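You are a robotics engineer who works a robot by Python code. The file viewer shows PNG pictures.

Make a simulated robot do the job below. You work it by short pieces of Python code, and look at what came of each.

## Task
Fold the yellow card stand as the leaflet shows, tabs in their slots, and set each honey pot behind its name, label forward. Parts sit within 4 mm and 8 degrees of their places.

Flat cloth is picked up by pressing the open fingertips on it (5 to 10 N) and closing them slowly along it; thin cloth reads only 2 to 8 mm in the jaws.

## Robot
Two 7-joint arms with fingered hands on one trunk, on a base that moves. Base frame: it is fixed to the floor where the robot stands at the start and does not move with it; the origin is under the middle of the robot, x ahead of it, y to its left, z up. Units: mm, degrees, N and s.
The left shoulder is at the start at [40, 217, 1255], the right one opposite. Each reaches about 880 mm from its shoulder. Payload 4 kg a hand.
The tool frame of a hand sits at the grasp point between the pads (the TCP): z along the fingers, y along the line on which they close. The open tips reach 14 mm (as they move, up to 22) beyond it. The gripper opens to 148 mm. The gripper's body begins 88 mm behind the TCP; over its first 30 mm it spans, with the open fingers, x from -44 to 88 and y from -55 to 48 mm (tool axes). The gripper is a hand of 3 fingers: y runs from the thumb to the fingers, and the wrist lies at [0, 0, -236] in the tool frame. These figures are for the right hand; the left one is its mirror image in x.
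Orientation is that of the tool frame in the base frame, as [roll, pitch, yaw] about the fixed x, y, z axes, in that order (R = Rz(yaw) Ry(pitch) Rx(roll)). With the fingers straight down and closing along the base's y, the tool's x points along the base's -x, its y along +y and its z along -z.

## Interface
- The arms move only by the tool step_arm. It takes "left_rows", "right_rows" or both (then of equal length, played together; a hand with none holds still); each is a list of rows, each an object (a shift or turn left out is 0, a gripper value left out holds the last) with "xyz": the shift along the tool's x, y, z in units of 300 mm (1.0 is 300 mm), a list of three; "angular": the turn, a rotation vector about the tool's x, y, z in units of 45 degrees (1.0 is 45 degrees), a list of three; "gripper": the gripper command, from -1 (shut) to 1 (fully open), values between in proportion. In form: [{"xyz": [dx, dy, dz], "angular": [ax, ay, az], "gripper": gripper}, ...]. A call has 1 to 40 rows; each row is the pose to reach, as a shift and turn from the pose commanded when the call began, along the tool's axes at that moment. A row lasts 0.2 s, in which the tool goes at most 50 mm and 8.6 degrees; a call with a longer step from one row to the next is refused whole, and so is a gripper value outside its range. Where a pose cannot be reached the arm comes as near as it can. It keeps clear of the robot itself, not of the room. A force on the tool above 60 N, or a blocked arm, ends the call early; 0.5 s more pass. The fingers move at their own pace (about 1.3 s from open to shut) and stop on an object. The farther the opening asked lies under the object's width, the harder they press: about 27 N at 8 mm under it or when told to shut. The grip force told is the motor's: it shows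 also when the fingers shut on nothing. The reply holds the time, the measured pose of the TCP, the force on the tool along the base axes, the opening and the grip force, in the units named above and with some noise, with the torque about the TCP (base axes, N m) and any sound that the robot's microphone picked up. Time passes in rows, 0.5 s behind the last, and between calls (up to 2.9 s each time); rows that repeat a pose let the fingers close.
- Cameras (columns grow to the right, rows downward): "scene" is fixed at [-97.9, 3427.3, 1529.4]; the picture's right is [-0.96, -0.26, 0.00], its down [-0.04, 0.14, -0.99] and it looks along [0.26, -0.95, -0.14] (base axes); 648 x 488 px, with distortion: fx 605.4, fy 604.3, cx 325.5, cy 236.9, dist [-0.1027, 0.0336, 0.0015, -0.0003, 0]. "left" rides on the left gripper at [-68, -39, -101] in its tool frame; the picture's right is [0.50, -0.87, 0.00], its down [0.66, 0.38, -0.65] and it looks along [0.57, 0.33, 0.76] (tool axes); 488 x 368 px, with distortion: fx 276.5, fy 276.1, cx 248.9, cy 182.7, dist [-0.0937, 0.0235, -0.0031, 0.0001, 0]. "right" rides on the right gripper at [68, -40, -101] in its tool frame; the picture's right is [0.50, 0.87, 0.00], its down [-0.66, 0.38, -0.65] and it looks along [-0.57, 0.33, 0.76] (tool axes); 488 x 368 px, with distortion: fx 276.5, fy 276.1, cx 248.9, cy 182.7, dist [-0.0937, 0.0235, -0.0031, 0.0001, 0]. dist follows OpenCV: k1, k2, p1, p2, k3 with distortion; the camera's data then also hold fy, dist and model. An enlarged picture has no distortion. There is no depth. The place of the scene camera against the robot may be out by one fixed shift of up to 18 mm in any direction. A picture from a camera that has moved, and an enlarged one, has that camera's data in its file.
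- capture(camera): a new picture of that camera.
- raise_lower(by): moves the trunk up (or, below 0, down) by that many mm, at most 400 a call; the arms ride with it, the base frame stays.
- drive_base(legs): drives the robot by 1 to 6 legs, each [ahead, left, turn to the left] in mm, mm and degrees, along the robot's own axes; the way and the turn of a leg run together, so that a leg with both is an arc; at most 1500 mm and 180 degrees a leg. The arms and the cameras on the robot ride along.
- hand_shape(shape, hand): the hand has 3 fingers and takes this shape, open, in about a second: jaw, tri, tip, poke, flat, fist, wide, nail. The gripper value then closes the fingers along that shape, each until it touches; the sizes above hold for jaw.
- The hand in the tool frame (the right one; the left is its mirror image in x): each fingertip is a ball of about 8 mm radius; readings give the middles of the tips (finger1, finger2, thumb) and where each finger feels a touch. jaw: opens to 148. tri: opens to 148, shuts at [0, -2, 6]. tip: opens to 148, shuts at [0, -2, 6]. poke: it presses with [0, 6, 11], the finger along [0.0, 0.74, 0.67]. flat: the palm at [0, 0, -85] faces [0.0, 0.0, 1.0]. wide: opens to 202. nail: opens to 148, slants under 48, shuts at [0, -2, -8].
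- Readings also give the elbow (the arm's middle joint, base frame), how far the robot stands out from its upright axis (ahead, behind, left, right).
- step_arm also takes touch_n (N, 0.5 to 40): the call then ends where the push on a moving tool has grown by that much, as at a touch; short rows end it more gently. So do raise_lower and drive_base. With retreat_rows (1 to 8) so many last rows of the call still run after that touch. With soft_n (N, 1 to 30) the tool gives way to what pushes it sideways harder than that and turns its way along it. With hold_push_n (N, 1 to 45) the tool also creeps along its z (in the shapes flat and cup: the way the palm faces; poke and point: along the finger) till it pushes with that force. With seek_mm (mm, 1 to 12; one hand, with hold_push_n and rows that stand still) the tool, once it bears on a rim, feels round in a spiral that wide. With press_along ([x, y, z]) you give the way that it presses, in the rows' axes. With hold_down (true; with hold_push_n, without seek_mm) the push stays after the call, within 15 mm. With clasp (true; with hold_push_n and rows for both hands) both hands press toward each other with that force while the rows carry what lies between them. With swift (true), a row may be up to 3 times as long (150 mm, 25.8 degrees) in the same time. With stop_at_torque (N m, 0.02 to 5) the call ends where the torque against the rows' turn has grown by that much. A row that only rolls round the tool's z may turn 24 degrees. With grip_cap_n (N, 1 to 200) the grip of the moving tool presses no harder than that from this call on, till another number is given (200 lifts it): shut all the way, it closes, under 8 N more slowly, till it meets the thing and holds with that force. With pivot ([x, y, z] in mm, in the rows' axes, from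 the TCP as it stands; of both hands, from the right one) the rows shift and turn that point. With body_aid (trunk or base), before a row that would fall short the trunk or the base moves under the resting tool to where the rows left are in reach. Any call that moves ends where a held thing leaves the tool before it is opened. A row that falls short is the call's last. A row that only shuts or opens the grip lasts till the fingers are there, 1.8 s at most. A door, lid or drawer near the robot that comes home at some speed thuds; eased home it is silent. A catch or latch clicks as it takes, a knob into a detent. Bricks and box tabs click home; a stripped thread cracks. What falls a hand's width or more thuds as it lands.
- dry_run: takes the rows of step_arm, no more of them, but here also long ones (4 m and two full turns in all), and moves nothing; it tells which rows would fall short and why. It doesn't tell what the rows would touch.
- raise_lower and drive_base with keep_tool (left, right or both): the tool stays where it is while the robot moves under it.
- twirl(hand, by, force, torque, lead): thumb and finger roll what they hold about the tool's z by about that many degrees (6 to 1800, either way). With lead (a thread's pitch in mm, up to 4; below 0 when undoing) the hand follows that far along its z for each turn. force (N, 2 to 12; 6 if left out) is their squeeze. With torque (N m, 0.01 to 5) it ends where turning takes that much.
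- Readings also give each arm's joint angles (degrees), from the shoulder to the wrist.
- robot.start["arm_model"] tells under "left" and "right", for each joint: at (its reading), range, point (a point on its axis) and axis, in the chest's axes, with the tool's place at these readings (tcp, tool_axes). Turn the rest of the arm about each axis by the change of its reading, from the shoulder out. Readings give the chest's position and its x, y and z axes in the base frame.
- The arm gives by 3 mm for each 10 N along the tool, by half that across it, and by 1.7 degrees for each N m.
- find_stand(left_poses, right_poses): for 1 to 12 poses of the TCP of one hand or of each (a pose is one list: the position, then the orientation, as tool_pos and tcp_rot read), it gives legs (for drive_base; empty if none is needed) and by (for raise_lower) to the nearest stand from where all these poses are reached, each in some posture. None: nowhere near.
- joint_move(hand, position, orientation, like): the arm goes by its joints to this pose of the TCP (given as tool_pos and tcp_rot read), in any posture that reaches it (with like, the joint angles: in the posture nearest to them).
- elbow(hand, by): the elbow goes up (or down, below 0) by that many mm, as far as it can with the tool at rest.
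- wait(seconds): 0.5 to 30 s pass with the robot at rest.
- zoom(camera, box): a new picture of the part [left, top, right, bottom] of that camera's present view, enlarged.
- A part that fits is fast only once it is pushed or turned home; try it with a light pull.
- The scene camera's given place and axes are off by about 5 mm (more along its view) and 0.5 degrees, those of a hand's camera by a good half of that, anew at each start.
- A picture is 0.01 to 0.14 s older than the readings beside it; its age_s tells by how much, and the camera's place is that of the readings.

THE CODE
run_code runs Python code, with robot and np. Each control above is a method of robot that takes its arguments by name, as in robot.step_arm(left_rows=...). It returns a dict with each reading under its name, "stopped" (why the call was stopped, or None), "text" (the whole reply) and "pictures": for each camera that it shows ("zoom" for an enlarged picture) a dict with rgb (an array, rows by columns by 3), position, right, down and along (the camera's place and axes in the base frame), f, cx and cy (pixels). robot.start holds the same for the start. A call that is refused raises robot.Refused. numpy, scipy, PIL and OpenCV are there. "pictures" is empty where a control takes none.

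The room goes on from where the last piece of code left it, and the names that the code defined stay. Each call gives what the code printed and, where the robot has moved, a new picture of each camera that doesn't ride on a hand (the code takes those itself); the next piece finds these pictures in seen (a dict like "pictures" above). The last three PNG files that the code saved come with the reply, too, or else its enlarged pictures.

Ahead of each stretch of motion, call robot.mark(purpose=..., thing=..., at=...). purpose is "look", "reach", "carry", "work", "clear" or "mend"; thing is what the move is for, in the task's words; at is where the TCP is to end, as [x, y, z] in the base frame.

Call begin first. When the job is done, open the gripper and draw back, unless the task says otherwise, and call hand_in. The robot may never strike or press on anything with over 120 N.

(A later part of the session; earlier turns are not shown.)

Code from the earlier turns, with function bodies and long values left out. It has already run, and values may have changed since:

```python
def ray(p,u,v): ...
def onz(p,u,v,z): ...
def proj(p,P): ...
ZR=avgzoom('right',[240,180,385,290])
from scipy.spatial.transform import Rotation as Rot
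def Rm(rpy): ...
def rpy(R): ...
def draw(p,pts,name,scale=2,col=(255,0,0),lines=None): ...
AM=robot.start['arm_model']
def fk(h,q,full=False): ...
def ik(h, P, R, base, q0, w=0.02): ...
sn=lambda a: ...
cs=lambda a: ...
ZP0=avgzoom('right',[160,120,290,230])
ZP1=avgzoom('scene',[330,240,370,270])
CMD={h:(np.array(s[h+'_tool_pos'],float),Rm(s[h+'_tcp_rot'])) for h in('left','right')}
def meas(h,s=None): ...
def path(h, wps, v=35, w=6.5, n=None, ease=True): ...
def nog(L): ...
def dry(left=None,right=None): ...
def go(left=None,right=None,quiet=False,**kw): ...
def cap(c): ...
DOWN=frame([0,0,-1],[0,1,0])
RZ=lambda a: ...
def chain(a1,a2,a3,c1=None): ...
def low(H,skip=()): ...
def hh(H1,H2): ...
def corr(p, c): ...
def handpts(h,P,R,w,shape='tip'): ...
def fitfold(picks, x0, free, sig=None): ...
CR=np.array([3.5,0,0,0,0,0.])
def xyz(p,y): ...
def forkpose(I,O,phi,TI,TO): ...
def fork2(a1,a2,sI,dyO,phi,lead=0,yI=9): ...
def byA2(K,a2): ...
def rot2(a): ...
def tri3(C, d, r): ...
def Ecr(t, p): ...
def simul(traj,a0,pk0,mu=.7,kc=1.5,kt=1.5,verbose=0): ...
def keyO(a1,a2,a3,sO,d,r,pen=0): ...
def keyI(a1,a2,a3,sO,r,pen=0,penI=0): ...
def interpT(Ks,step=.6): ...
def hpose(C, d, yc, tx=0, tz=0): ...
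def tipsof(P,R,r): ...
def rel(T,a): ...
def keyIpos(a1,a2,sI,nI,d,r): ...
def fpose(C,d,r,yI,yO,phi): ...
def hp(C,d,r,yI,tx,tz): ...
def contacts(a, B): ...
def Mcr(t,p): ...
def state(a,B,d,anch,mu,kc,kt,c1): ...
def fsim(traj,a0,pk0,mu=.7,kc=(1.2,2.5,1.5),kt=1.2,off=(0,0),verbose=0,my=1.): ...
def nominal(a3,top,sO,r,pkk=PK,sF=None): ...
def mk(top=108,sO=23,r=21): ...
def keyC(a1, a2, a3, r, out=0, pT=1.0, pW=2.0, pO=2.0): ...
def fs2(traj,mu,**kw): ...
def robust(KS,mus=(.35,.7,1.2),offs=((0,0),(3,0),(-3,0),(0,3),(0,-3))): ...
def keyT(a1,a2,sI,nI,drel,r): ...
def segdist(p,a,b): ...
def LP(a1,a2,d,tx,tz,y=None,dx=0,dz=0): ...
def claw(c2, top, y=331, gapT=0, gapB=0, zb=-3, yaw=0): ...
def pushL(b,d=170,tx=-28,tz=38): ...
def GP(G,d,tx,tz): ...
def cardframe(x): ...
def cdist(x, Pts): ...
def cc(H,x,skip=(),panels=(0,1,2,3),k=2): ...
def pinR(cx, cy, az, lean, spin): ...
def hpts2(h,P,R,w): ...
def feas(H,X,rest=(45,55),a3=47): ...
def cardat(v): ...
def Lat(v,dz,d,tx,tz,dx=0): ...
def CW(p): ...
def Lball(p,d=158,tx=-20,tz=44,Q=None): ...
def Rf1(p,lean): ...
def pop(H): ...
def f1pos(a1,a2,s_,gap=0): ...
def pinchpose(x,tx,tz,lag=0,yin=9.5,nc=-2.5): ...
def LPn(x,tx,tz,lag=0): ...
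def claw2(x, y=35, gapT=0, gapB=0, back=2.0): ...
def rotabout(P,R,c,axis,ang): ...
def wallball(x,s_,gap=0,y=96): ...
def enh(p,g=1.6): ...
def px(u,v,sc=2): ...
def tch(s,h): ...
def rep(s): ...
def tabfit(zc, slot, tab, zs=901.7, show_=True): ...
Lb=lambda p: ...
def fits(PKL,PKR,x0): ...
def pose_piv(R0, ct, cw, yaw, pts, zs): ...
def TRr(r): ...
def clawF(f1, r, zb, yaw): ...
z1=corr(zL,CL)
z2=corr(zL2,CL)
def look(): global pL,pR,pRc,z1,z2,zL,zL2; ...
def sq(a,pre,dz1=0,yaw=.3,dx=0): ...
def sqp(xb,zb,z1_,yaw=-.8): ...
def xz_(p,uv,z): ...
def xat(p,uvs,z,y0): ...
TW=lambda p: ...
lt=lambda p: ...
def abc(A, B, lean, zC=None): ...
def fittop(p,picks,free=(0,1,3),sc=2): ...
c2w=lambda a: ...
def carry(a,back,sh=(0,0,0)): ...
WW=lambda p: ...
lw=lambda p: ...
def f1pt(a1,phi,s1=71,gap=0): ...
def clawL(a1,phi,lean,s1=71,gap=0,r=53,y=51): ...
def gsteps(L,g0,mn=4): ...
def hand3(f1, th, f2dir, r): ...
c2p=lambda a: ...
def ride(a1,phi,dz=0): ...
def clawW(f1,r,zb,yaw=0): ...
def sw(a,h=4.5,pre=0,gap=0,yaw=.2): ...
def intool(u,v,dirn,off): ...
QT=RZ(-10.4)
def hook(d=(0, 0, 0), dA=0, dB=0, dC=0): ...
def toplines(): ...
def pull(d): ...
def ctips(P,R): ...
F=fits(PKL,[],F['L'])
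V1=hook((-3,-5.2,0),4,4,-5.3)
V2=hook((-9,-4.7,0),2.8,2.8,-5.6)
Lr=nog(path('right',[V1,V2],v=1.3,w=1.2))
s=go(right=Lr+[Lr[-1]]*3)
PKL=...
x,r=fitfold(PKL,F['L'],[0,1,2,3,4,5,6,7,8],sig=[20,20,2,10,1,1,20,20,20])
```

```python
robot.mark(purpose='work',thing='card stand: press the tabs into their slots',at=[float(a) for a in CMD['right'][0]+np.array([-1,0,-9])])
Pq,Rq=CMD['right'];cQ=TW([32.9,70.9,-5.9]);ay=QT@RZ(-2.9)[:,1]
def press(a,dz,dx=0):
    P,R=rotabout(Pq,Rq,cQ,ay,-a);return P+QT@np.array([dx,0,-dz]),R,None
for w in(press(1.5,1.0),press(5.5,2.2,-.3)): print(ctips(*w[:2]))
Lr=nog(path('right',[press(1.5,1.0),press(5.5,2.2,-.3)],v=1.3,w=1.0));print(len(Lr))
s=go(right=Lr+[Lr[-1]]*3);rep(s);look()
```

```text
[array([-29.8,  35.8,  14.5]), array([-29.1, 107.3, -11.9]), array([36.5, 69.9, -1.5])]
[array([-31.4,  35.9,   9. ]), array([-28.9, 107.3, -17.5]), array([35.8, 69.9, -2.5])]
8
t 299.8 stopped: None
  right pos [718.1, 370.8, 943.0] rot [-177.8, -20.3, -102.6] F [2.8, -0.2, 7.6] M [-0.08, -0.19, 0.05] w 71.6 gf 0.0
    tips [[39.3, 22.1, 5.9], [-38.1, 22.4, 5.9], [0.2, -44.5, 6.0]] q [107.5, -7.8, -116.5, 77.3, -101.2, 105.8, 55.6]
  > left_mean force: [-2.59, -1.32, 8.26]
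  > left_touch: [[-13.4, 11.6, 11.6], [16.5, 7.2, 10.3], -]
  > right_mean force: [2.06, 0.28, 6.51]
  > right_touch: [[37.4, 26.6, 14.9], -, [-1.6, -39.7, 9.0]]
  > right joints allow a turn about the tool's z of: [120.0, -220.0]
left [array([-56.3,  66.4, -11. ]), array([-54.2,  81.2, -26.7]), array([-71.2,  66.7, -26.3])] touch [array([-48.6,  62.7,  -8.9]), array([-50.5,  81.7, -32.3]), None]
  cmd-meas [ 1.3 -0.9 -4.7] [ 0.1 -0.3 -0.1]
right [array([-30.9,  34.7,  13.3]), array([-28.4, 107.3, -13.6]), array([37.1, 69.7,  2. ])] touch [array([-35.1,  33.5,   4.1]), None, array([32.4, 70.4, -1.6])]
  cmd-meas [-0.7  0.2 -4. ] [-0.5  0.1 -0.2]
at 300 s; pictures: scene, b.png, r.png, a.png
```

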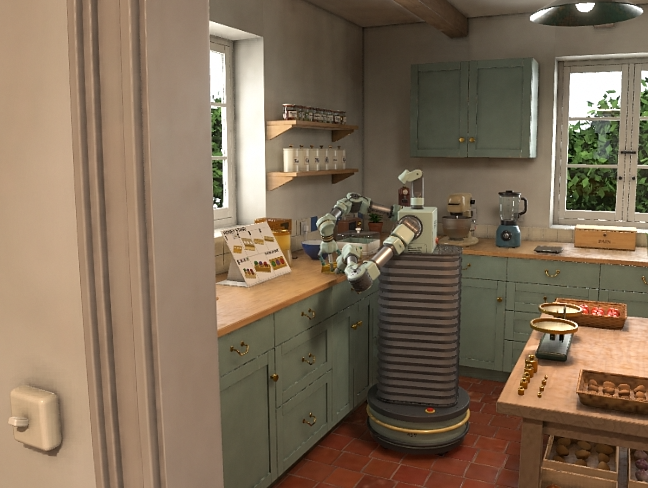

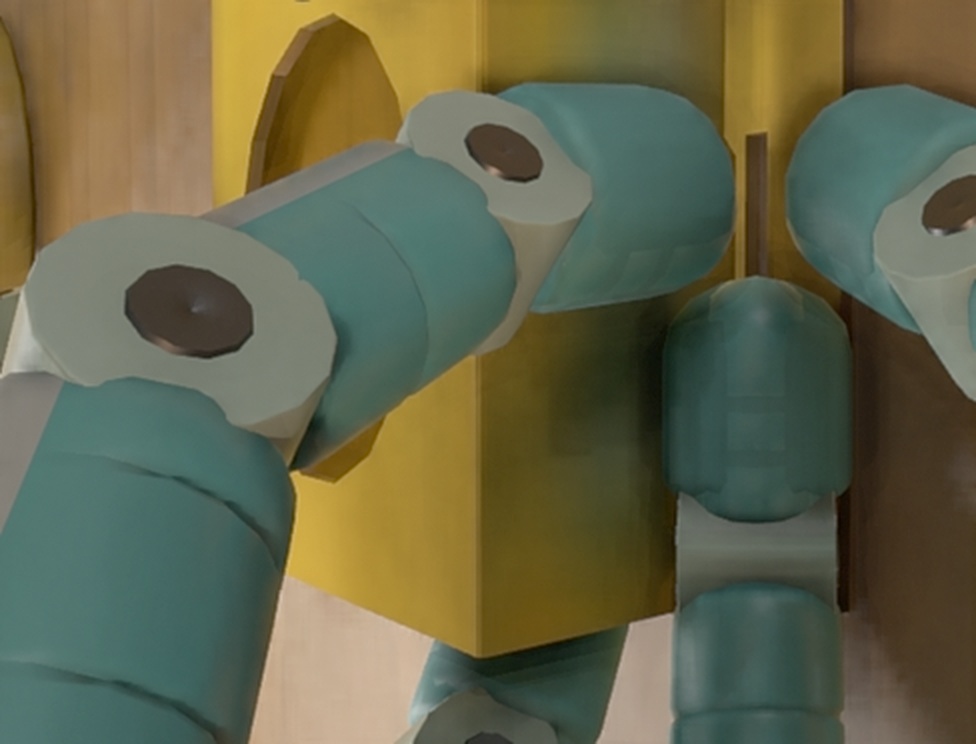

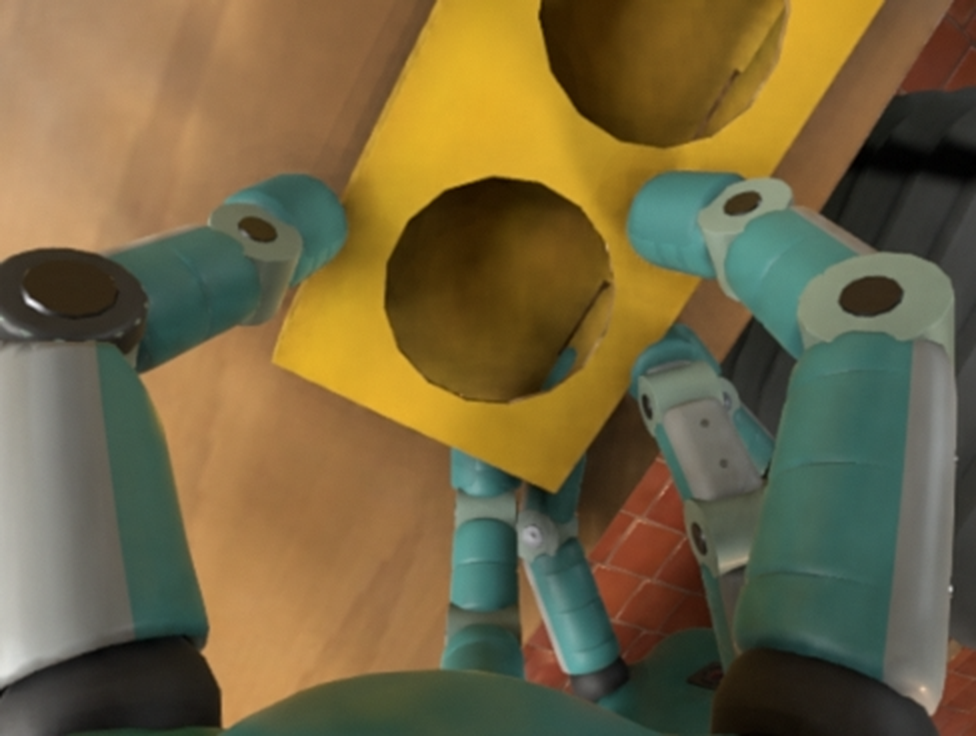

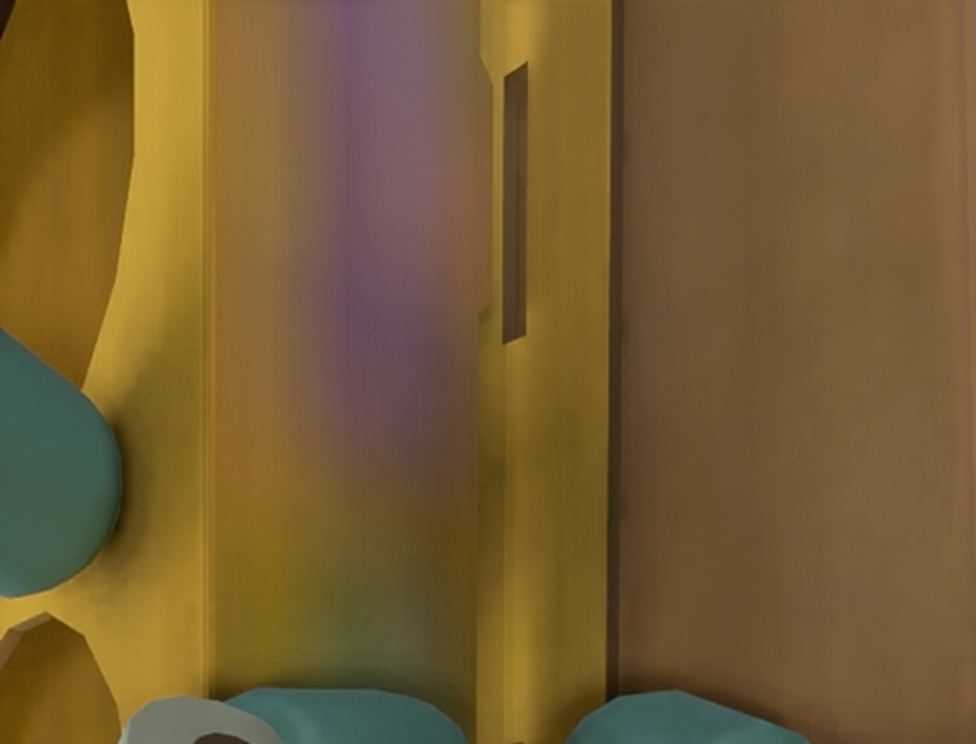

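```python
PKL=[(z1,2,[('c0',611,0),('c0',606,700),('c3',208,0),('c3',210,700),('c4',481,0),('c4',479,318),('c4',476,700),('sM',527,62),('sM',504,76),('sM',502,345),('sM',526,335),('hM',128,2),('hM',134,35),('hM',134,155),('hM',117,285),('hM',83,385)]),
(z2,2,[('c0',844,0),('c0+bL',840,611),('c3',480,0),('c3+tL',480,657),('tL',287,576),('fL',672,612),('c2',212,0),('c2',214,215),('hL',333,13),('hL',299,29),('hL',270,76),('hL',251,150),('hL',364,33),('hL',392,92),('hL',334,483),('hL',368,455),('sL',767,133),('sL',747,136)])]
x,r=fitfold(PKL,F['L'],[0,1,2,3,4,5,6,7,8],sig=[20,20,2,10,1,1,20,20,20]);print(x.round(1),np.sqrt((r**2).mean()).round(2),'wall',(x[6:].sum()-180).round(1),chain(*x[6:],(0,0)).round(1))
F['L']=x
tabfit(z1,[(504,76),(527,62),(526,335),(502,345)],[(492,83),(490,306),(481,53),(479,317)])
```

```text
[741.1 286.6 904.6 -13.4  -0.5   1.3  95.3  80.1  97. ] 0.35 wall 92.5 [[  0.    0. ]
 [ -3.   32.5]
 [-84.   39. ]
 [-82.6   6.5]]
slot [array([-48.3, -16.6, -35.3]), array([-51.9, -16.3, -35.3]), array([-50.7,  12. , -35.3]), array([-46.9,  11.7, -35.3])] tab tip x,z,hw / root [ 0.1  3.2 12.  -0.4  5.2 14. ] [-4.3  0.3  4.3 -0.3 -5.   0.3  5.  -0.3]
at 300 s; pictures: none, as the robot has not moved
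```

```python
wp=[press(7,2.4,1.5),press(11,2.8,2.3)]
for w in wp: print(ctips(*w[:2]))
Lr=nog(path('right',wp,v=1.3,w=.8));print(len(Lr))
s=go(right=Lr+[Lr[-1]]*3);rep(s);look()
```

```text
[array([-30.1,  35.9,   7.2]), array([-26.8, 107.3, -19.4]), array([37.4, 69.9, -2.6])]
[array([-30.2,  35.9,   2.4]), array([-25.1, 107.2, -24.1]), array([37.8, 69.9, -2.8])]
9
t 302.3 stopped: None
  right pos [719.4, 372.3, 940.4] rot [-172.7, -20.9, -104.6] F [1.6, -0.1, 11.6] M [-0.36, 0.23, -0.06] w 73.3 gf 0.1
    tips [[38.8, 20.6, 5.2], [-38.1, 22.4, 5.9], [-0.3, -44.0, 5.6]] q [108.1, -8.8, -117.2, 79.9, -103.9, 104.7, 61.0]
  > left_mean force: [-2.2, -0.53, 8.16]
  > left_touch: [[-13.3, 12.7, 11.3], [17.0, 7.1, 11.1], -]
  > right_mean force: [1.73, -0.41, 10.91]
  > right_touch: [[38.4, 25.4, 15.1], -, [-2.2, -40.0, 10.2]]
  > right joints allow a turn about the tool's z of: [140.0, -230.0]
  > heard: click, click, click
left [array([-56.1,  66. , -10.1]), array([-54.2,  80.7, -25.4]), array([-71.2,  67. , -26.4])] touch [array([-47.9,  63.6,  -8.3]), array([-50.1,  81.8, -33.1]), None]
  cmd-meas [ 1.3 -1.2 -4.7] [ 0.2 -0.3 -0.1]
right [array([-29.1,  37.3,  10. ]), array([-25.6, 108.7, -18.3]), array([37.7, 71.8,  3.3])] touch [array([-32.9,  34.2,   0.1]), None, array([34.3, 72. , -2.1])]
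  cmd-meas [-0.2 -1.6 -6. ] [ 0.3 -0.6 -0. ]
at 302 s; pictures: scene, b.png, r.png, a.png
```

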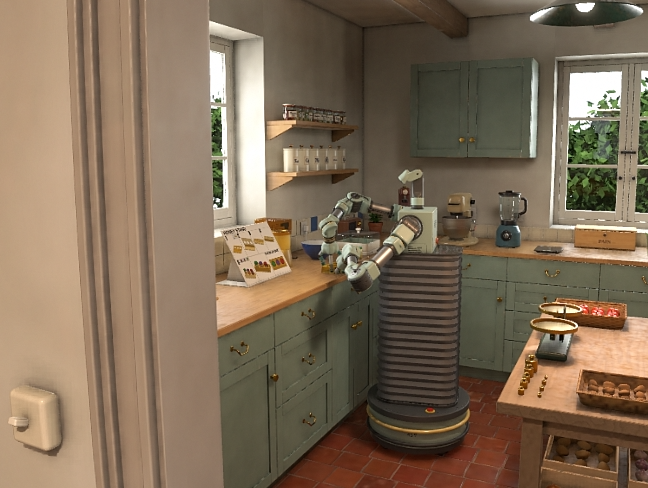

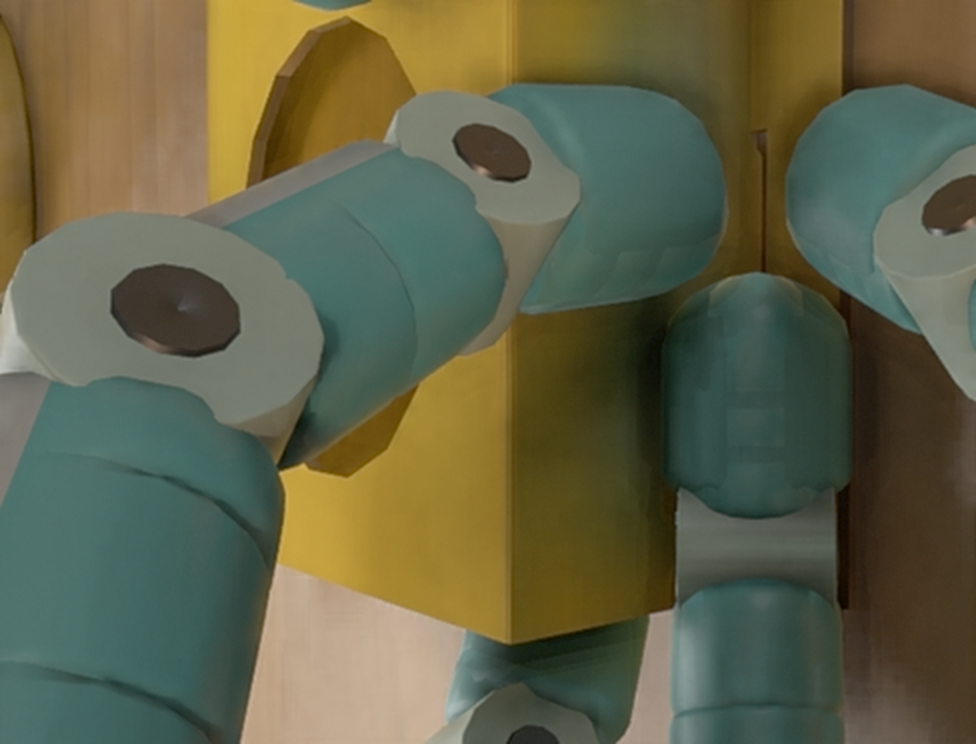

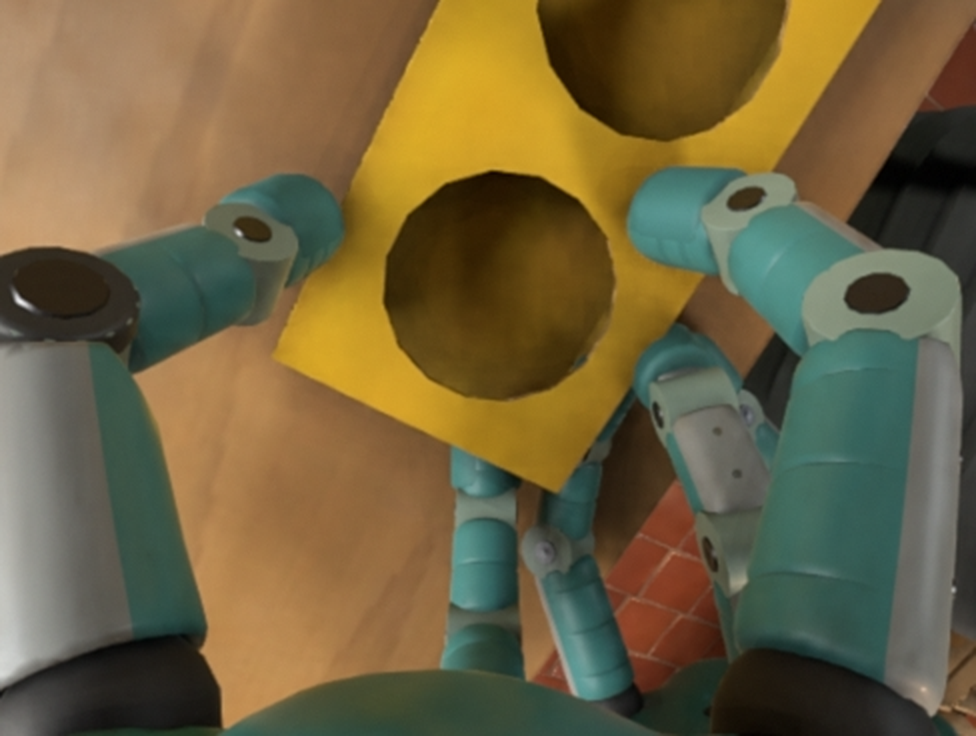

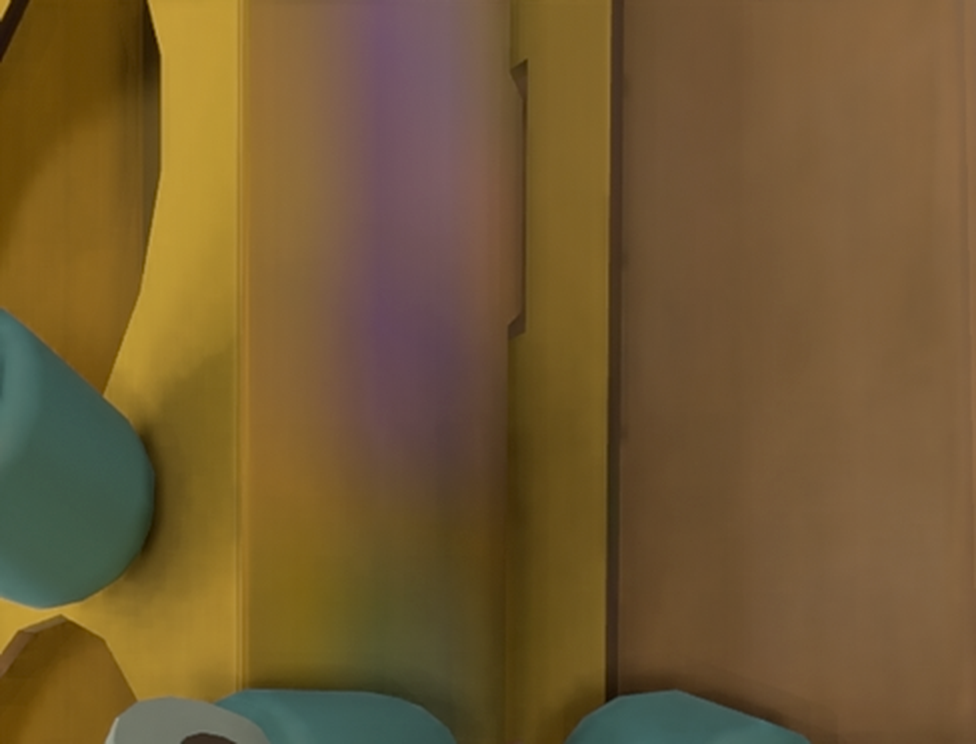

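```python
PKL=[(z1,2,[('c0',611,0),('c0',606,700),('c3',241,0),('c3',242,690),('c4',511,0),('c4',509,338),('c4',506,700),('sM',527,61),('sM',525,333),('hM',146,2),('hM',160,55),('hM',160,172),('hM',141,292),('hM',106,392)]),
(z2,2,[('c0',843,0),('c0+bL',839,608),('c3',510,0),('c3+tL',511,644),('tL',279,566),('fL',672,609),('c2',208,0),('c2',210,198),('hL',346,16),('hL',308,32),('hL',275,76),('hL',253,150),('hL',380,35),('hL',410,90),('hL',347,477),('hL',385,450),('sL',766,130)])]
x,r=fitfold(PKL,F['L'],[0,1,2,3,4,5,6,7,8],sig=[20,20,2,10,1,1,20,20,20]);print(x.round(1),np.sqrt((r**2).mean()).round(2),'wall',(x[6:].sum()-180).round(1),chain(*x[6:],(0,0)).round(1))
F['L']=x;print(s['text'])
```

```text
[741.3 286.7 904.4 -13.4  -0.5   1.3  92.7  85.7  91.6] 0.35 wall 90.0 [[  0.    0. ]
 [ -1.5  32.6]
 [-82.7  34.9]
 [-82.7   2.4]]
time: 302.3
left_tool_pos: [663.5, 383.2, 919.5]
left_tcp_rot: [142.1, 48.3, 72.3]
left_wrist_force: [-2.1, 0.2, 8.4]
left_mean force: [-2.2, -0.53, 8.16]
left_moment: [0.1, -0.11, -0.04]
left_grip_width: 8.9
left_grasp_force: 0.1
left_shape: tip
left_fingertips: [[-11.1, 5.9, 6.2], [10.2, 6.5, 5.6], [0.4, -13.1, 6.1]]
left_touch: [[-13.3, 12.7, 11.3], [17.0, 7.1, 11.1], -]
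left_joint angles: [38.4, 46.4, -54.0, 136.8, -147.7, 61.3, -120.4]
left_elbow: [466.7, 808.4, 967.2]
right_tool_pos: [719.4, 372.3, 940.4]
right_tcp_rot: [-172.7, -20.9, -104.6]
right_wrist_force: [1.6, -0.1, 11.6]
right_mean force: [1.73, -0.41, 10.91]
right_moment: [-0.36, 0.23, -0.06]
right_grip_width: 73.3
right_grasp_force: 0.1
right_shape: jaw
right_fingertips: [[38.8, 20.6, 5.2], [-38.1, 22.4, 5.9], [-0.3, -44.0, 5.6]]
right_touch: [[38.4, 25.4, 15.1], -, [-2.2, -40.0, 10.2]]
right_joint angles: [108.1, -8.8, -117.2, 79.9, -103.9, 104.7, 61.0]
right_elbow: [632.3, 208.2, 1265.2]
right joints allow a turn about the tool's z of: [140.0, -230.0]
trunk travel left (down, up): [-337.0, 169.0]
robot x, y, heading: [250.4, 340.5, 0.5]
stands out: [548.0, 276.0, 542.0, 278.0]
chest position: [250.8, 343.8, 1164.5]
chest axes: [[1.0, 0.0077, -0.0024], [-0.0077, 1.0, -0.0015], [0.0024, 0.0015, 1.0]]
heard: click, click, click
at 302 s; pictures: none, as the robot has not moved
```

```python
for nm in('ZP0','ZP1','ZR'):
    p=globals()[nm];print(nm,type(p),{k:(np.round(v,2) if k not in('rgb','model') else None) for k,v in p.items()} if isinstance(p,dict) else len(p))
draw(ZP0,None,'a.png',2);draw(ZP1,None,'b.png',2);draw(ZR,None,'r.png',2)
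```

```text
ZP0 <class 'dict'> {'position': array([ 378.2, -106.1, 1322.4]), 'right': array([-0.5 ,  0.87,  0.  ]), 'down': array([0.66, 0.38, 0.65]), 'along': array([ 0.57,  0.33, -0.76]), 'f': np.float64(922.9), 'cx': np.float64(325.4), 'cy': np.float64(211.8), 'age_s': np.float64(0.03), 'rgb': None}
ZP1 <class 'dict'> {'position': array([ -97.9, 3427.3, 1529.4]), 'right': array([-0.96, -0.26,  0.  ]), 'down': array([-0.04,  0.14, -0.99]), 'along': array([ 0.26, -0.95, -0.14]), 'f': np.float64(8931.2), 'cx': np.float64(-38.0), 'cy': np.float64(-23.8), 'age_s': np.float64(0.06), 'rgb': None}
ZR <class 'dict'> {'position': array([ 378.2, -106.1, 1322.4]), 'right': array([-0.5 ,  0.87,  0.  ]), 'down': array([0.66, 0.38, 0.65]), 'along': array([ 0.57,  0.33, -0.76]), 'f': np.float64(896.4), 'cx': np.float64(29.3), 'cy': np.float64(8.7), 'age_s': np.float64(0.03), 'rgb': None}
at 302 s; pictures: a.png, b.png, r.png
```

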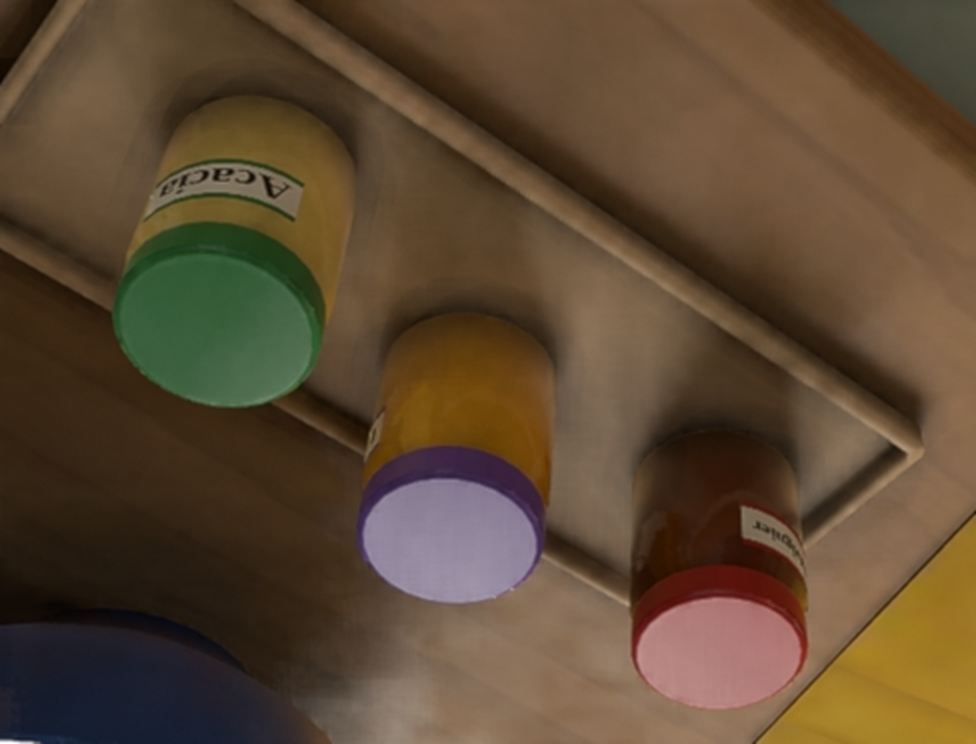

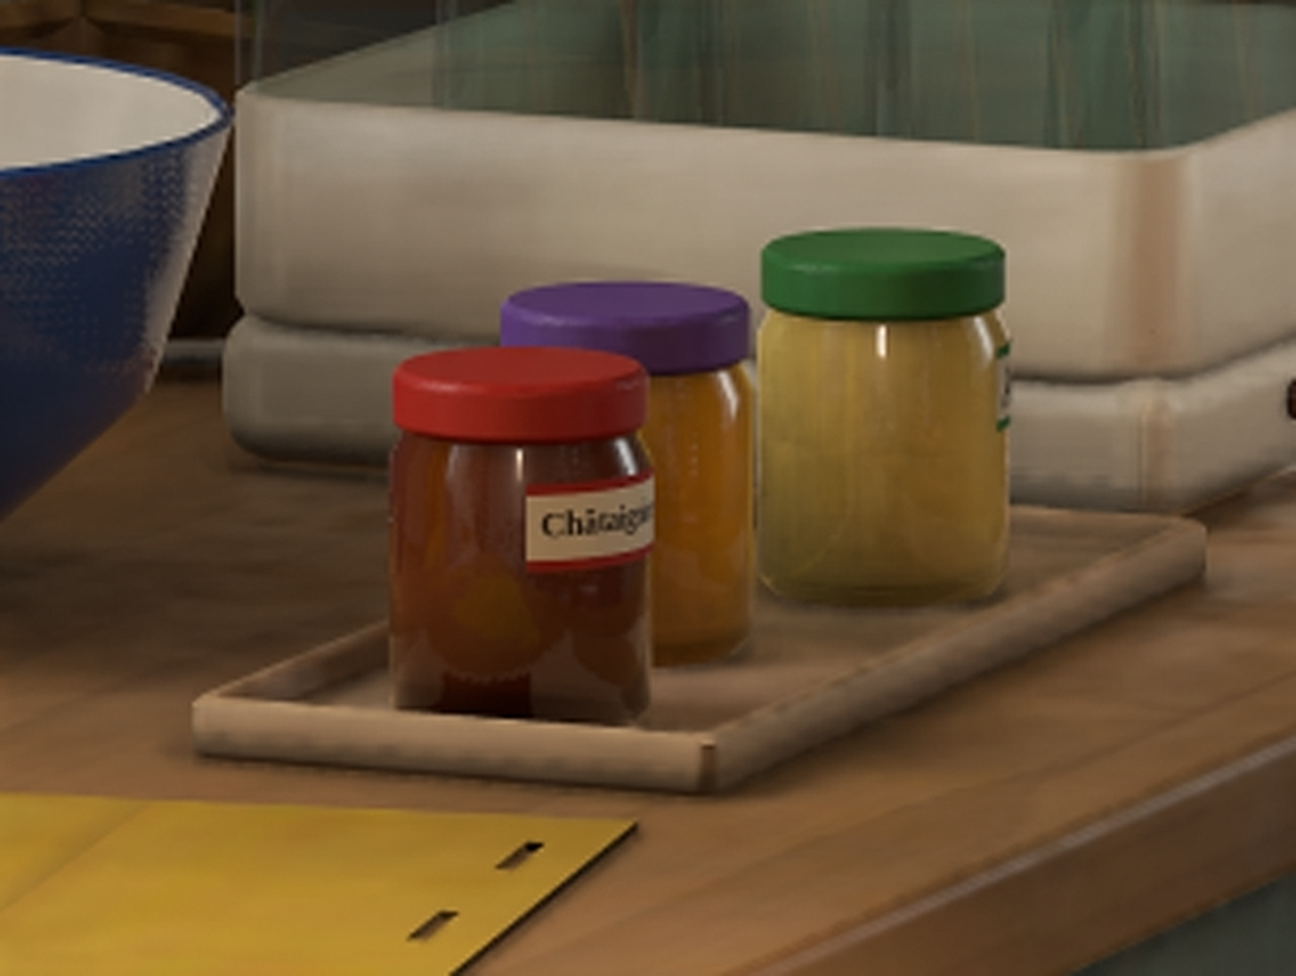

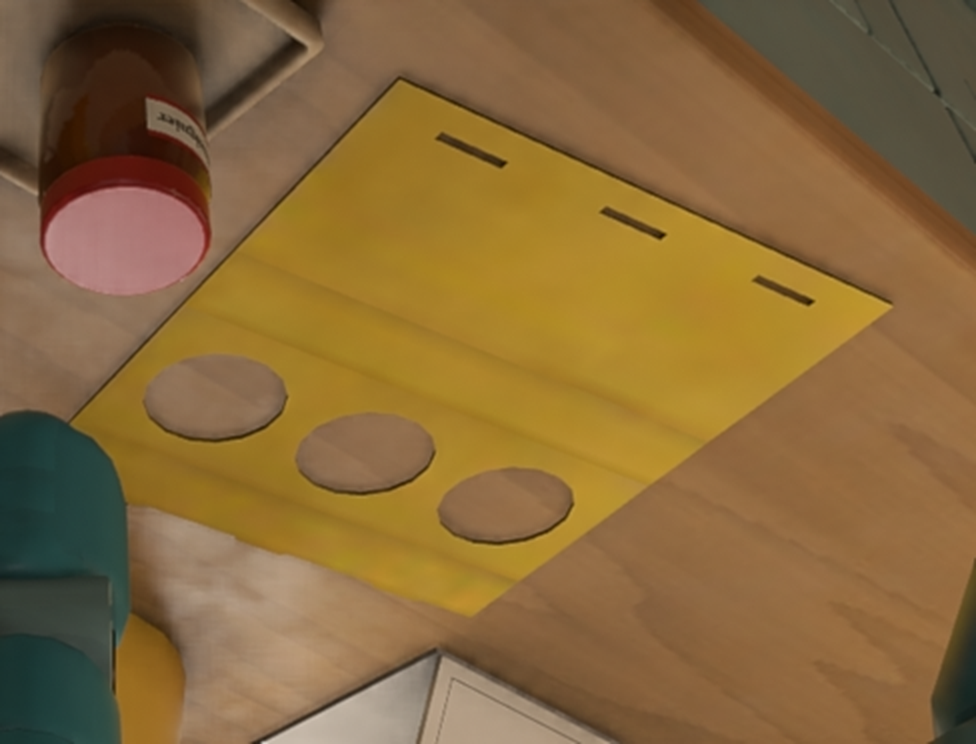

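```python
def circ(P):
    P=np.array(P)[:,:2];A=np.c_[2*P,np.ones(len(P))];c=np.linalg.lstsq(A,(P**2).sum(1),rcond=None)[0];r=np.sqrt(c[2]+c[:2]@c[:2]);return c[:2],r
def oncyl(p,u,v,c,r):
    o,d=ray(p,u,v);a=d[:2]@d[:2];b=(o[:2]-c[:2])@d[:2];cc_=(o[:2]-c[:2])@(o[:2]-c[:2])-r*r;D=b*b-a*cc_
    t=(-b-np.sqrt(max(D,0)))/a;P=o+t*d;return round(float(np.degrees(np.arctan2(P[1]-c[1],P[0]-c[0]))%360),1),round(float(P[2]),1),D>0
zp=corr(ZP0,CR)
lid={'green':[(118,318),(205,249),(318,335),(222,405),(150,375),(290,385),(150,265),(285,280)],'purple':[(363,535),(450,478),(541,543),(455,601),(390,580),(515,585),(390,495),(515,500)],'red':[(636,650),(716,597),(803,650),(720,706),(660,690),(780,690),(660,612),(780,612)]}
PO={}
for k,L in lid.items():
    c,r=circ([onz(zp,*px(*a),971) for a in L]);PO[k]=c;print(k,c.round(1),r.round(1))
print('green',[oncyl(zp,*px(*a),PO['green'],25.3) for a in((304,183),(295,222),(156,180),(144,218))])
print('purple',[oncyl(zp,*px(*a),PO['purple'],25.3) for a in((383,410),(378,445),(549,480),(548,505))])
print('red',[oncyl(zp,*px(*a),PO['red'],25.3) for a in((741,503),(742,541))])
print('red scene left edge',np.degrees(np.arcsin((527-521)/131)),np.degrees(np.arctan2(3427-104,-84-703)))
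def Rcam(az):  # right hand straight down, camera toward world azimuth az
    R0=DOWN;v=R0@np.array([68,-40,0]);return RZ(az-np.degrees(np.arctan2(v[1],v[0])))@R0
xs=np.array([cs(-13.4),sn(-13.4),0]);ys=np.array([-xs[1],xs[0],0]);cS=np.array([700.3,296.5,0])
HO={'green':cS+70*ys,'purple':cS,'red':cS-70*ys};AZ={'red':-215,'purple':-15,'green':-157}
for cz in(1165,1250,1330):
    B=(250.4,340.5,.5,cz);print('chest',cz)
    for k in('red','purple','green'):
        q=np.array(s['right_joint angles'])
        for nm,P,az in(('pick',np.r_[PO[k],967],AZ[k]),('lift',np.r_[PO[k],1055],AZ[k]),('over',HO[k]+[0,0,1055],-193.4),('put',HO[k]+[0,0,965],-193.4)):
            q0=q.copy();q0[6]=61-(az+70)*1.0
            q,e,el=ik('right',P,Rcam(az),B,np.clip(q0,-168,168),w=.004);print('  ',k,nm,q.round(0),round(e,1),el.round(0))
```

```text
green [665.1 -57.2] 23.5
purple [701.1  22.9] 23.1
red [702.9 107.3] 23.3
green [(165.4, 934.6, np.True_), (164.8, 951.4, np.True_), (274.1, 922.6, np.False_), (264.1, 945.3, np.True_)]
purple [(267.6, 932.9, np.True_), (266.0, 948.2, np.True_), (128.9, 951.1, np.True_), (127.4, 960.3, np.True_)]
red [(195.1, 935.5, np.True_), (195.7, 951.2, np.True_)]
red scene left edge 2.625152554315208 103.32410161980592
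chest 1165
   red pick [  78.   47.  -66.  113. -143.  136.  169.] 0.0 [ 563. -121. 1122.]
   red lift [  91.   45.  -68.  109. -139.  145.  163.] 0.0 [ 571. -115. 1185.]
   red over [  92.   29.  -69.  110. -136.  142.  162.] 0.0 [ 627.  -26. 1190.]
   red put [  81.   30.  -72.  114. -141.  134.  167.] 0.0 [ 622.  -34. 1126.]
   purple pick [ 118.   56. -123.  111. -105.   92.  -23.] 0.0 [ 501. -164. 1259.]
   purple lift [ 130.   54. -123.  107. -100.  102.  -31.] 0.0 [ 486. -155. 1305.]
   purple over [  96.   19.  -75.  101. -130.  134.  169.] 0.0 [ 646.   34. 1212.]
   purple put [  82.   19.  -73.  105. -143.  134.  169.] 0.0 [ 646.   32. 1127.]
   green pick [ 124.   69. -127.  112. -111.   98.  107.] 0.0 [ 433. -208. 1238.]
   green lift [ 138.   66. -130.  108. -106.  109.   99.] 0.0 [ 425. -199. 1281.]
   green over [ 137.   -4. -137.   89.  -49.   68.  169.] 0.0 [ 557.  172. 1415.]
   green put [ 129.   -9. -144.   90.  -44.   56.  169.] 14.4 [ 584.  198. 1375.]
chest 1250
   red pick [  64.   46.  -62.  113. -152.  131.  169.] 0.0 [ 548. -117. 1142.]
   red lift [  76.   46.  -63.  113. -147.  141.  166.] 0.0 [ 565. -118. 1199.]
   red over [  79.   29.  -68.  114. -146.  140.  163.] 0.0 [ 623.  -29. 1201.]
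   red put [  69.   30.  -72.  114. -151.  131.  166.] 0.0 [ 606.  -33. 1142.]
   purple pick [ 108.   55. -125.  110. -110.   81.  -16.] 0.0 [ 518. -161. 1305.]
   purple lift [ 120.   55. -125.  111. -104.   91.  -23.] 0.0 [ 500. -162. 1352.]
   purple over [  83.   19.  -73.  105. -142.  134.  169.] 0.0 [ 646.   33. 1217.]
   purple put [  71.   20.  -74.  105. -151.  129.  169.] 0.0 [ 632.   31. 1146.]
   green pick [ 113.   68. -129.  112. -113.   84.  114.] 0.0 [ 447. -207. 1294.]
   green lift [ 128.   68. -131.  112. -109.   96.  107.] 0.0 [ 432. -206. 1332.]
   green over [  84.    9.  -75.   93. -144.  132.  169.] 0.0 [ 658.  100. 1222.]
   green put [  73.    9.  -76.   93. -152.  128.  169.] 0.0 [ 645.   99. 1150.]
chest 1330
   red pick [  52.   44.  -61.  109. -158.  124.  169.] 0.0 [ 528. -108. 1170.]
   red lift [  64.   45.  -61.  113. -153.  134.  167.] 0.0 [ 549. -116. 1222.]
   red over [  68.   30.  -69.  114. -154.  135.  163.] 0.0 [ 607.  -31. 1220.]
   red put [  58.   30.  -72.  110. -158.  124.  165.] 0.0 [ 583.  -30. 1166.]
   purple pick [  97.   53. -126.  106. -114.   70.  -10.] 0.0 [ 535. -152. 1344.]
   purple lift [ 110.   55. -127.  111. -108.   80.  -16.] 0.0 [ 517. -160. 1395.]
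   purple over [  72.   20.  -74.  105. -151.  130.  169.] 0.0 [ 634.   31. 1233.]
   purple put [  62.   19.  -76.  101. -157.  122.  169.] 0.0 [ 612.   33. 1173.]
   green pick [ 101.   65. -131.  108. -114.   70.  121.] 0.0 [ 470. -197. 1346.]
   green lift [ 117.   68. -133.  112. -111.   83.  114.] 0.0 [ 447. -205. 1385.]
   green over [  74.    9.  -75.   93. -152.  129.  169.] 0.0 [ 647.   99. 1238.]
   green put [  64.    8.  -77.   89. -157.  121.  169.] 0.0 [ 625.  102. 1177.]
at 302 s; pictures: none, as the robot has not moved
```

```python
CAMT={'left':(np.array([-68,-39,-101.]),np.array([[.5,-.866,0],[.66,.38,-.65],[.57,.33,.76]]).T),'right':(np.array([68,-40,-101.]),np.array([[.5,.866,0],[-.66,.38,-.65],[-.57,.33,.76]]).T)}
def simcam(h,P,R):
    c,B=CAMT[h];B=R@B;return dict(position=P+R@c,right=B[:,0],down=B[:,1],along=B[:,2],f=276.5,cx=248.9,cy=182.7)
targets=np.array([HO[k]+sx*25*ys+[0,0,z]-xs*dx for k in HO for sx in(-1,1) for z,dx in((905,42),(937,0),(975,0))])
RH=[handpts('right',HO[k]+[0,0,z],Rcam(-163.4),70) for k in HO for z in(965,1010,1055)]
RHall=(sum([h[0] for h in RH],[]),np.vstack([h[1] for h in RH]),np.concatenate([h[2] for h in RH]))
BASE=(250.4,340.5,.5,1164.5);qL=np.array(s['left_joint angles']);PL0,RL0=meas('left')
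def score(q,verb=False):
    p,r=fk('left',q);Rb=Rm([0,0,BASE[2]]);P=Rb@p+np.array([BASE[0]+6,BASE[1],BASE[3]]);R=Rb@r
    cm=simcam('left',P,R);H=handpts('left',P,R,148);d=targets-cm['position'];n=np.linalg.norm(d,axis=1);u=d/n[:,None]
    zz=u@cm['along'];uv=proj(cm,targets);out=np.maximum(0,np.abs(uv-[244,184])-[225,168]).sum()+1000*(zz<.3).sum()
    keep=np.array([a not in('cam','palm','neck','wrist') for a in H[0]]);X=H[1][keep]-cm['position'];t=X@u.T;dist=np.sqrt(np.maximum((X**2).sum(1)[:,None]-t**2,0))-H[2][keep][:,None]
    occ=np.maximum(0,5-dist.min(0)).sum();clr=hh(H,RHall)[0];lo=low(H)[0][1]
    v=cS+[0,0,940]-cm['position'];off=np.degrees(np.arctan2(v[1],v[0]))+13.4;el=np.degrees(np.arcsin(-v[2]/np.linalg.norm(v)))
    mv=np.linalg.norm(P-PL0);an=np.degrees(Rot.from_matrix(RL0.T@R).magnitude())
    if verb: print(P.round(0),rpy(R).round(0),'q',q.round(0),'cam',cm['position'].round(0),'out',round(out),'occ',round(occ),'clr',clr,'low',lo,'off',round(off),'el',round(el),'d',round(np.linalg.norm(v)),'mv',round(mv),round(an));return P,R
    return out*.5+occ+3*max(0,50-clr)+3*max(0,35-lo)+max(0,abs(off)-15)*1.2+max(0,el-25)+mv*.1+an*.3+np.abs(q-qL).sum()*.05
from scipy.optimize import minimize
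rg=np.array(AM['left']['range']);bd=[(a+8,b-6) for a,b in rg];rng=np.random.default_rng(0);res=[]
for i in range(6):
    o=minimize(score,np.clip(qL+rng.normal(0,15,7)*(i>0),[b[0] for b in bd],[b[1] for b in bd]),method='Powell',bounds=bd,options=dict(maxfev=2500,xtol=.5,ftol=.002));res.append((o.fun,o.x));print(round(o.fun,1),end=' ');score(o.x,True)
```

```text
9163.2 [ 252.  526. 1558.] [ 13. -55.   5.] q [ 111.   49.  -38.  137.  -78.  -47. -157.] cam [ 302.  516. 1440.] out 18000 occ 0 clr 272.5 low 467.8 off -15 el 48 d 676 mv 772 158
9156.7 [ -15.  875. 1178.] [-65.  20.  87.] q [  49.   44.  120.  138. -156.   20. -120.] cam [  90.  803. 1195.] out 18000 occ 0 clr 570.0 low 126.9 off -26 el 18 d 833 mv 877 145
85.1 [ 331.  535. 1285.] [148.  44.  83.] q [  61.  107.   35.  137.  -39.   90. -124.] cam [ 244.  543. 1379.] out 0 occ 0 clr 312.6 low 338.3 off -15 el 40 d 679 mv 517 8
82.7 [ 539.  493. 1003.] [86. 55. -3.] q [ 24.  77. -54. 127. -22.  53. 107.] cam [ 469.  596. 1032.] out 0 occ 1 clr 87.3 low 35.8 off -39 el 14 d 389 mv 185 46
188.2 [ 697.  481. 1014.] [-100.   43.  152.] q [  62.   48.  -66.   82.  -56.   98. -162.] cam [ 751.  556. 1102.] out 3 occ 0 clr 45.3 low 25.3 off -88 el 31 d 310 mv 140 76
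9252.1 [1018.  743. 1031.] [79.  3. 96.] q [ 60.  46. -71.  73. -41. -42. 137.] cam [934. 663. 977.] out 18000 occ 7 clr 265.2 low 26.4 off -109 el 5 d 436 mv 517 87
at 302 s; pictures: none, as the robot has not moved
```

```python
import itertools
def evalL(P,R):
    cm=simcam('left',P,R);H=handpts('left',P,R,148);d=targets-cm['position'];n=np.linalg.norm(d,axis=1);u=d/n[:,None]
    uv=proj(cm,targets);out=np.maximum(0,np.abs(uv-[244,184])-[230,172]).sum()
    keep=np.array([a not in('cam','palm','neck','wrist') for a in H[0]]);X=H[1][keep]-cm['position'];t=X@u.T;dist=np.sqrt(np.maximum((X**2).sum(1)[:,None]-t**2,0))-H[2][keep][:,None]
    occ=np.maximum(0,3-dist.min(0)).sum();clr=hh(H,RHall)[0];lo=low(H)[0][1]
    v=cS+[0,0,940]-cm['position'];off=np.degrees(np.arctan2(v[1],v[0]))+13.4;el=np.degrees(np.arcsin(-v[2]/np.linalg.norm(v)))
    return out,occ,clr,lo,off,el,np.linalg.norm(v)
c_,B_=CAMT['left'];B_=Rot.from_matrix(B_).as_matrix()
out=[]
for cz in(1164.5,1290):
  for off in(-10,-20,-30,-40):
    for el in(15,25,35):
      for d in(270,310,350):
        for du,dv in((0,0),(0,8),(0,16)):
          for roll in(-60,-30,0,30):
            a=off-13.4;v=np.array([cs(a)*cs(el),sn(a)*cs(el),-sn(el)]);C=cS+[0,0,940]-d*v
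            dn=np.cross(v,[0,0,-1.]);dn/=np.linalg.norm(dn);dn=dn if dn[1]>0 else -dn;dn=Rot.from_rotvec(v*np.radians(roll)).apply(dn);rt=np.cross(dn,v)
            Bw=np.stack([rt,dn,v],1)@Rot.from_rotvec([-np.radians(dv),0,0]).as_matrix();R=Bw@B_.T;P=C-R@c_
            e=evalL(P,R)
            if e[0]>5 or e[1]>15 or e[2]<40 or e[3]<25: continue
            q,er,elb=ik('left',P,R,(250.4,340.5,.5,cz),qL,w=.02)
            if er>2 or q[3]>139.5: continue
            mv=np.linalg.norm(P-PL0);an=np.degrees(Rot.from_matrix(RL0.T@R).magnitude())
            out.append((abs(off)*1.2+mv*.1+an*.3+np.abs(q-qL).sum()*.05+d*.05+e[1],cz,off,el,d,dv,roll,P,R,q,elb,e,mv,an))
for cz in(1164.5,1290):
  for o in sorted([o for o in out if o[1]==cz],key=lambda o:o[0])[:7]: print(round(o[0]),o[1:7],o[7].round(0),rpy(o[8]).round(0),o[9].round(0),o[10].round(0),np.round(o[11][:4]),round(o[12]),round(o[13]))
```

```text
95 (1164.5, -40, 35, 350, 16, -30) [ 605.  466. 1057.] [139.  62.  59.] [  25.   60.  -14.  139.  -92.   62. -147.] [ 394.  870. 1008.] [ 0.  0. 47. 95.] 171 17
99 (1164.5, -40, 35, 350, 8, -30) [ 597.  451. 1063.] [132.  67.  48.] [  23.   52.  -11.  136.  -89.   68. -154.] [405. 842. 968.] [ 0.  0. 47. 98.] 172 25
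99 (1164.5, -40, 25, 350, 16, -30) [ 595.  480. 1022.] [117.  64.  39.] [   3.   47.    4.  137.  -91.   68. -168.] [331. 827. 922.] [ 0.  0. 67. 63.] 157 24
106 (1164.5, -40, 25, 350, 8, -60) [ 582.  465. 1025.] [ -37.   85. -107.] [  -8.   33.   10.  139.  -90.   63. -150.] [273. 758. 860.] [ 0.  0. 72. 42.] 157 47
118 (1164.5, -40, 25, 350, 0, -60) [ 579.  454. 1039.] [-13.  79. -86.] [  -6.   27.    9.  137.  -85.   67. -157.] [282. 726. 841.] [ 0.  9. 56. 36.] 163 52
66 (1290, -10, 15, 350, 16, -30) [507. 407. 984.] [94. 63. 49.] [ -35.   37.  -29.  137. -158.    0. -130.] [ 139.  764. 1029.] [  0.   0. 108.  29.] 171 34
66 (1290, -20, 25, 310, 8, -30) [ 565.  397. 1012.] [107.  67.  44.] [  -1.   54.  -46.  136. -146.    9. -117.] [ 305.  839. 1058.] [ 0.  0. 47. 51.] 135 26
68 (1290, -10, 25, 310, 8, -60) [ 547.  369. 1008.] [-37.  85. -77.] [ -30.   23.  -30.  135. -149.    6. -118.] [139. 683. 982.] [ 0.  0. 59. 25.] 147 55
68 (1290, -10, 25, 310, 0, -30) [ 548.  356. 1020.] [94. 68. 36.] [ -10.   41.  -42.  138. -155.   14. -121.] [ 259.  782. 1004.] [ 0.  9. 49. 59.] 156 31
75 (1290, -10, 25, 350, 0, -60) [ 516.  372. 1039.] [-13.  79. -56.] [ -29.   32.  -37.  137. -142.   -8. -117.] [153. 731. 999.] [ 0.  0. 90. 36.] 190 57
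75 (1290, -20, 15, 350, 16, -30) [529. 439. 984.] [94. 63. 39.] [ -20.   55.  -39.  132. -145.  -11. -122.] [ 234.  846. 1074.] [  0.   0. 106.  29.] 159 31
77 (1290, -20, 25, 310, 8, -60) [ 562.  395. 1008.] [-37.  85. -87.] [ -18.   40.  -36.  133. -137.   -2. -110.] [ 220.  779. 1008.] [ 0.  0. 63. 25.] 136 51
at 302 s; pictures: none, as the robot has not moved
```

```python
PL0,RL0=meas('left');PR0,RR0=CMD['right'];RLc=CMD['left'][1]
wl=[(PL0+[0,0,-.3]-xs*.5,RLc),(PL0+[0,0,3]-xs*5,RLc),(PL0+[0,0,12]-xs*16+ys*4,RLc),(PL0+[0,0,22]-xs*24+ys*14,RLc)]
Ll=nog(path('left',wl[:2],n=4,ease=False));sv=CMD['left'];CMD['left']=Ll[-1][:2];Ll+=nog(path('left',wl[2:],n=8));CMD['left']=sv
T_=lambda x,y,z:(PR0+QT@np.array([x,y,z]),RR0,None)
Lr=[T_(0,0,0)]*4+[T_(.3,.8,3),T_(1,1.8,6),T_(1.8,4.5,8.2),T_(2.5,9,10),T_(3,14,12.5),T_(3,18,17),T_(3,20,23),T_(3,20.5,28)]
for a,b in zip(Ll,Lr): print(hh(handpts('left',a[0],a[1],8),handpts('right',b[0]+[0,0,0],b[1],72)),end=' ')
print();dry(left=Ll,right=Lr)
```

```text
(11.1, 'fA1', 'fB1') (11.6, 'fA1', 'fB1') (13.0, 'fA1', 'fB1') (15.1, 'fA1', 'fB1') (18.1, 'fA1', 'fB1') (21.7, 'fA1', 'fB1') (25.5, 'fA1', 'fB1') (28.9, 'fA1', 'fB1') (32.1, 'fA1', 'fB1') (34.5, 'fA1', 'fB1') (36.6, 'fA1', 'fB1') (38.1, 'fA1', 'fB1') 
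every row is in reach
left fingertips at the last pose, as now bent (base frame): [[649.0, 394.0, 949.0], [653.0, 407.0, 934.0], [635.0, 397.0, 934.0]]
right fingertips at the last pose, as now bent (base frame): [[696.0, 358.0, 969.0], [713.0, 428.0, 942.0], [769.0, 380.0, 964.0]]
at 302 s; pictures: scene
```

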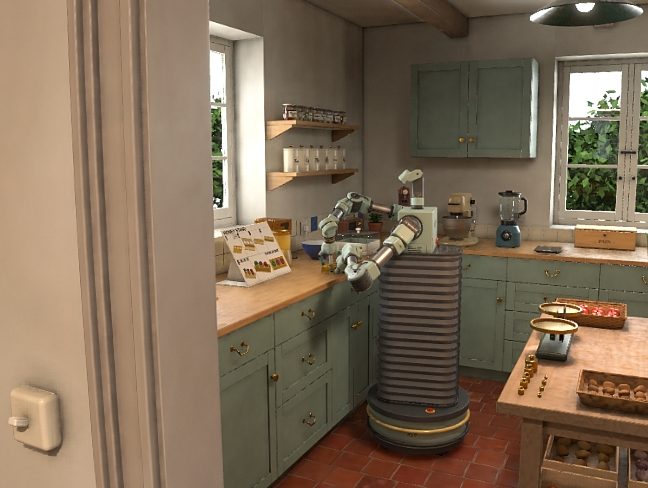

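```python
robot.mark(purpose='clear',thing='card stand',at=[float(a) for a in Lr[-1][0]])
s=go(left=Ll,right=Lr);rep(s)
pL=cap('left');pR=cap('right');draw(pL,None,'a.png',2);draw(pR,None,'r.png',2);CAL=[('R',pR)]
```

```text
t 305.3 stopped: None
  left pos [643.0, 403.7, 942.3] rot [142.9, 48.4, 72.9] F [-0.1, 0.0, -0.2] M [0.0, -0.01, -0.04] w 8.8 gf 0.1
    tips [[-10.5, 6.2, 6.2], [11.5, 6.2, 6.0], [0.3, -12.9, 6.4]] q [39.3, 51.3, -51.3, 142.7, -144.9, 63.0, -118.0]
  right pos [724.9, 391.1, 962.9] rot [-172.6, -20.1, -104.4] F [0.0, -0.3, 0.8] M [0.01, 0.0, -0.02] w 71.5 gf 0.1
    tips [[38.5, 22.1, 5.7], [-38.1, 22.4, 5.9], [0.2, -42.4, 6.2]] q [110.4, -11.3, -116.2, 75.7, -102.2, 106.8, 57.6]
  > left joints allow a turn about the tool's z of: [90.0, -340.0]
  > right joints allow a turn about the tool's z of: [120.0, -230.0]
left [array([-79.6,  83. ,  12.4]), array([-78. ,  97.7,  -4. ]), array([-94.8,  83.2,  -3.5])] touch None
  cmd-meas [ 0.4 -1.3 -0.8] [-0.2 -0.4  0.2]
right [array([-28.4,  56.7,  31.1]), array([-23.6, 128.4,   4.6]), array([38.2, 90.8, 25.3])] touch None
  cmd-meas [ 0.9 -0.8 -0.5] [0.1 0.3 0. ]
at 305 s; pictures: scene, a.png, r.png
```

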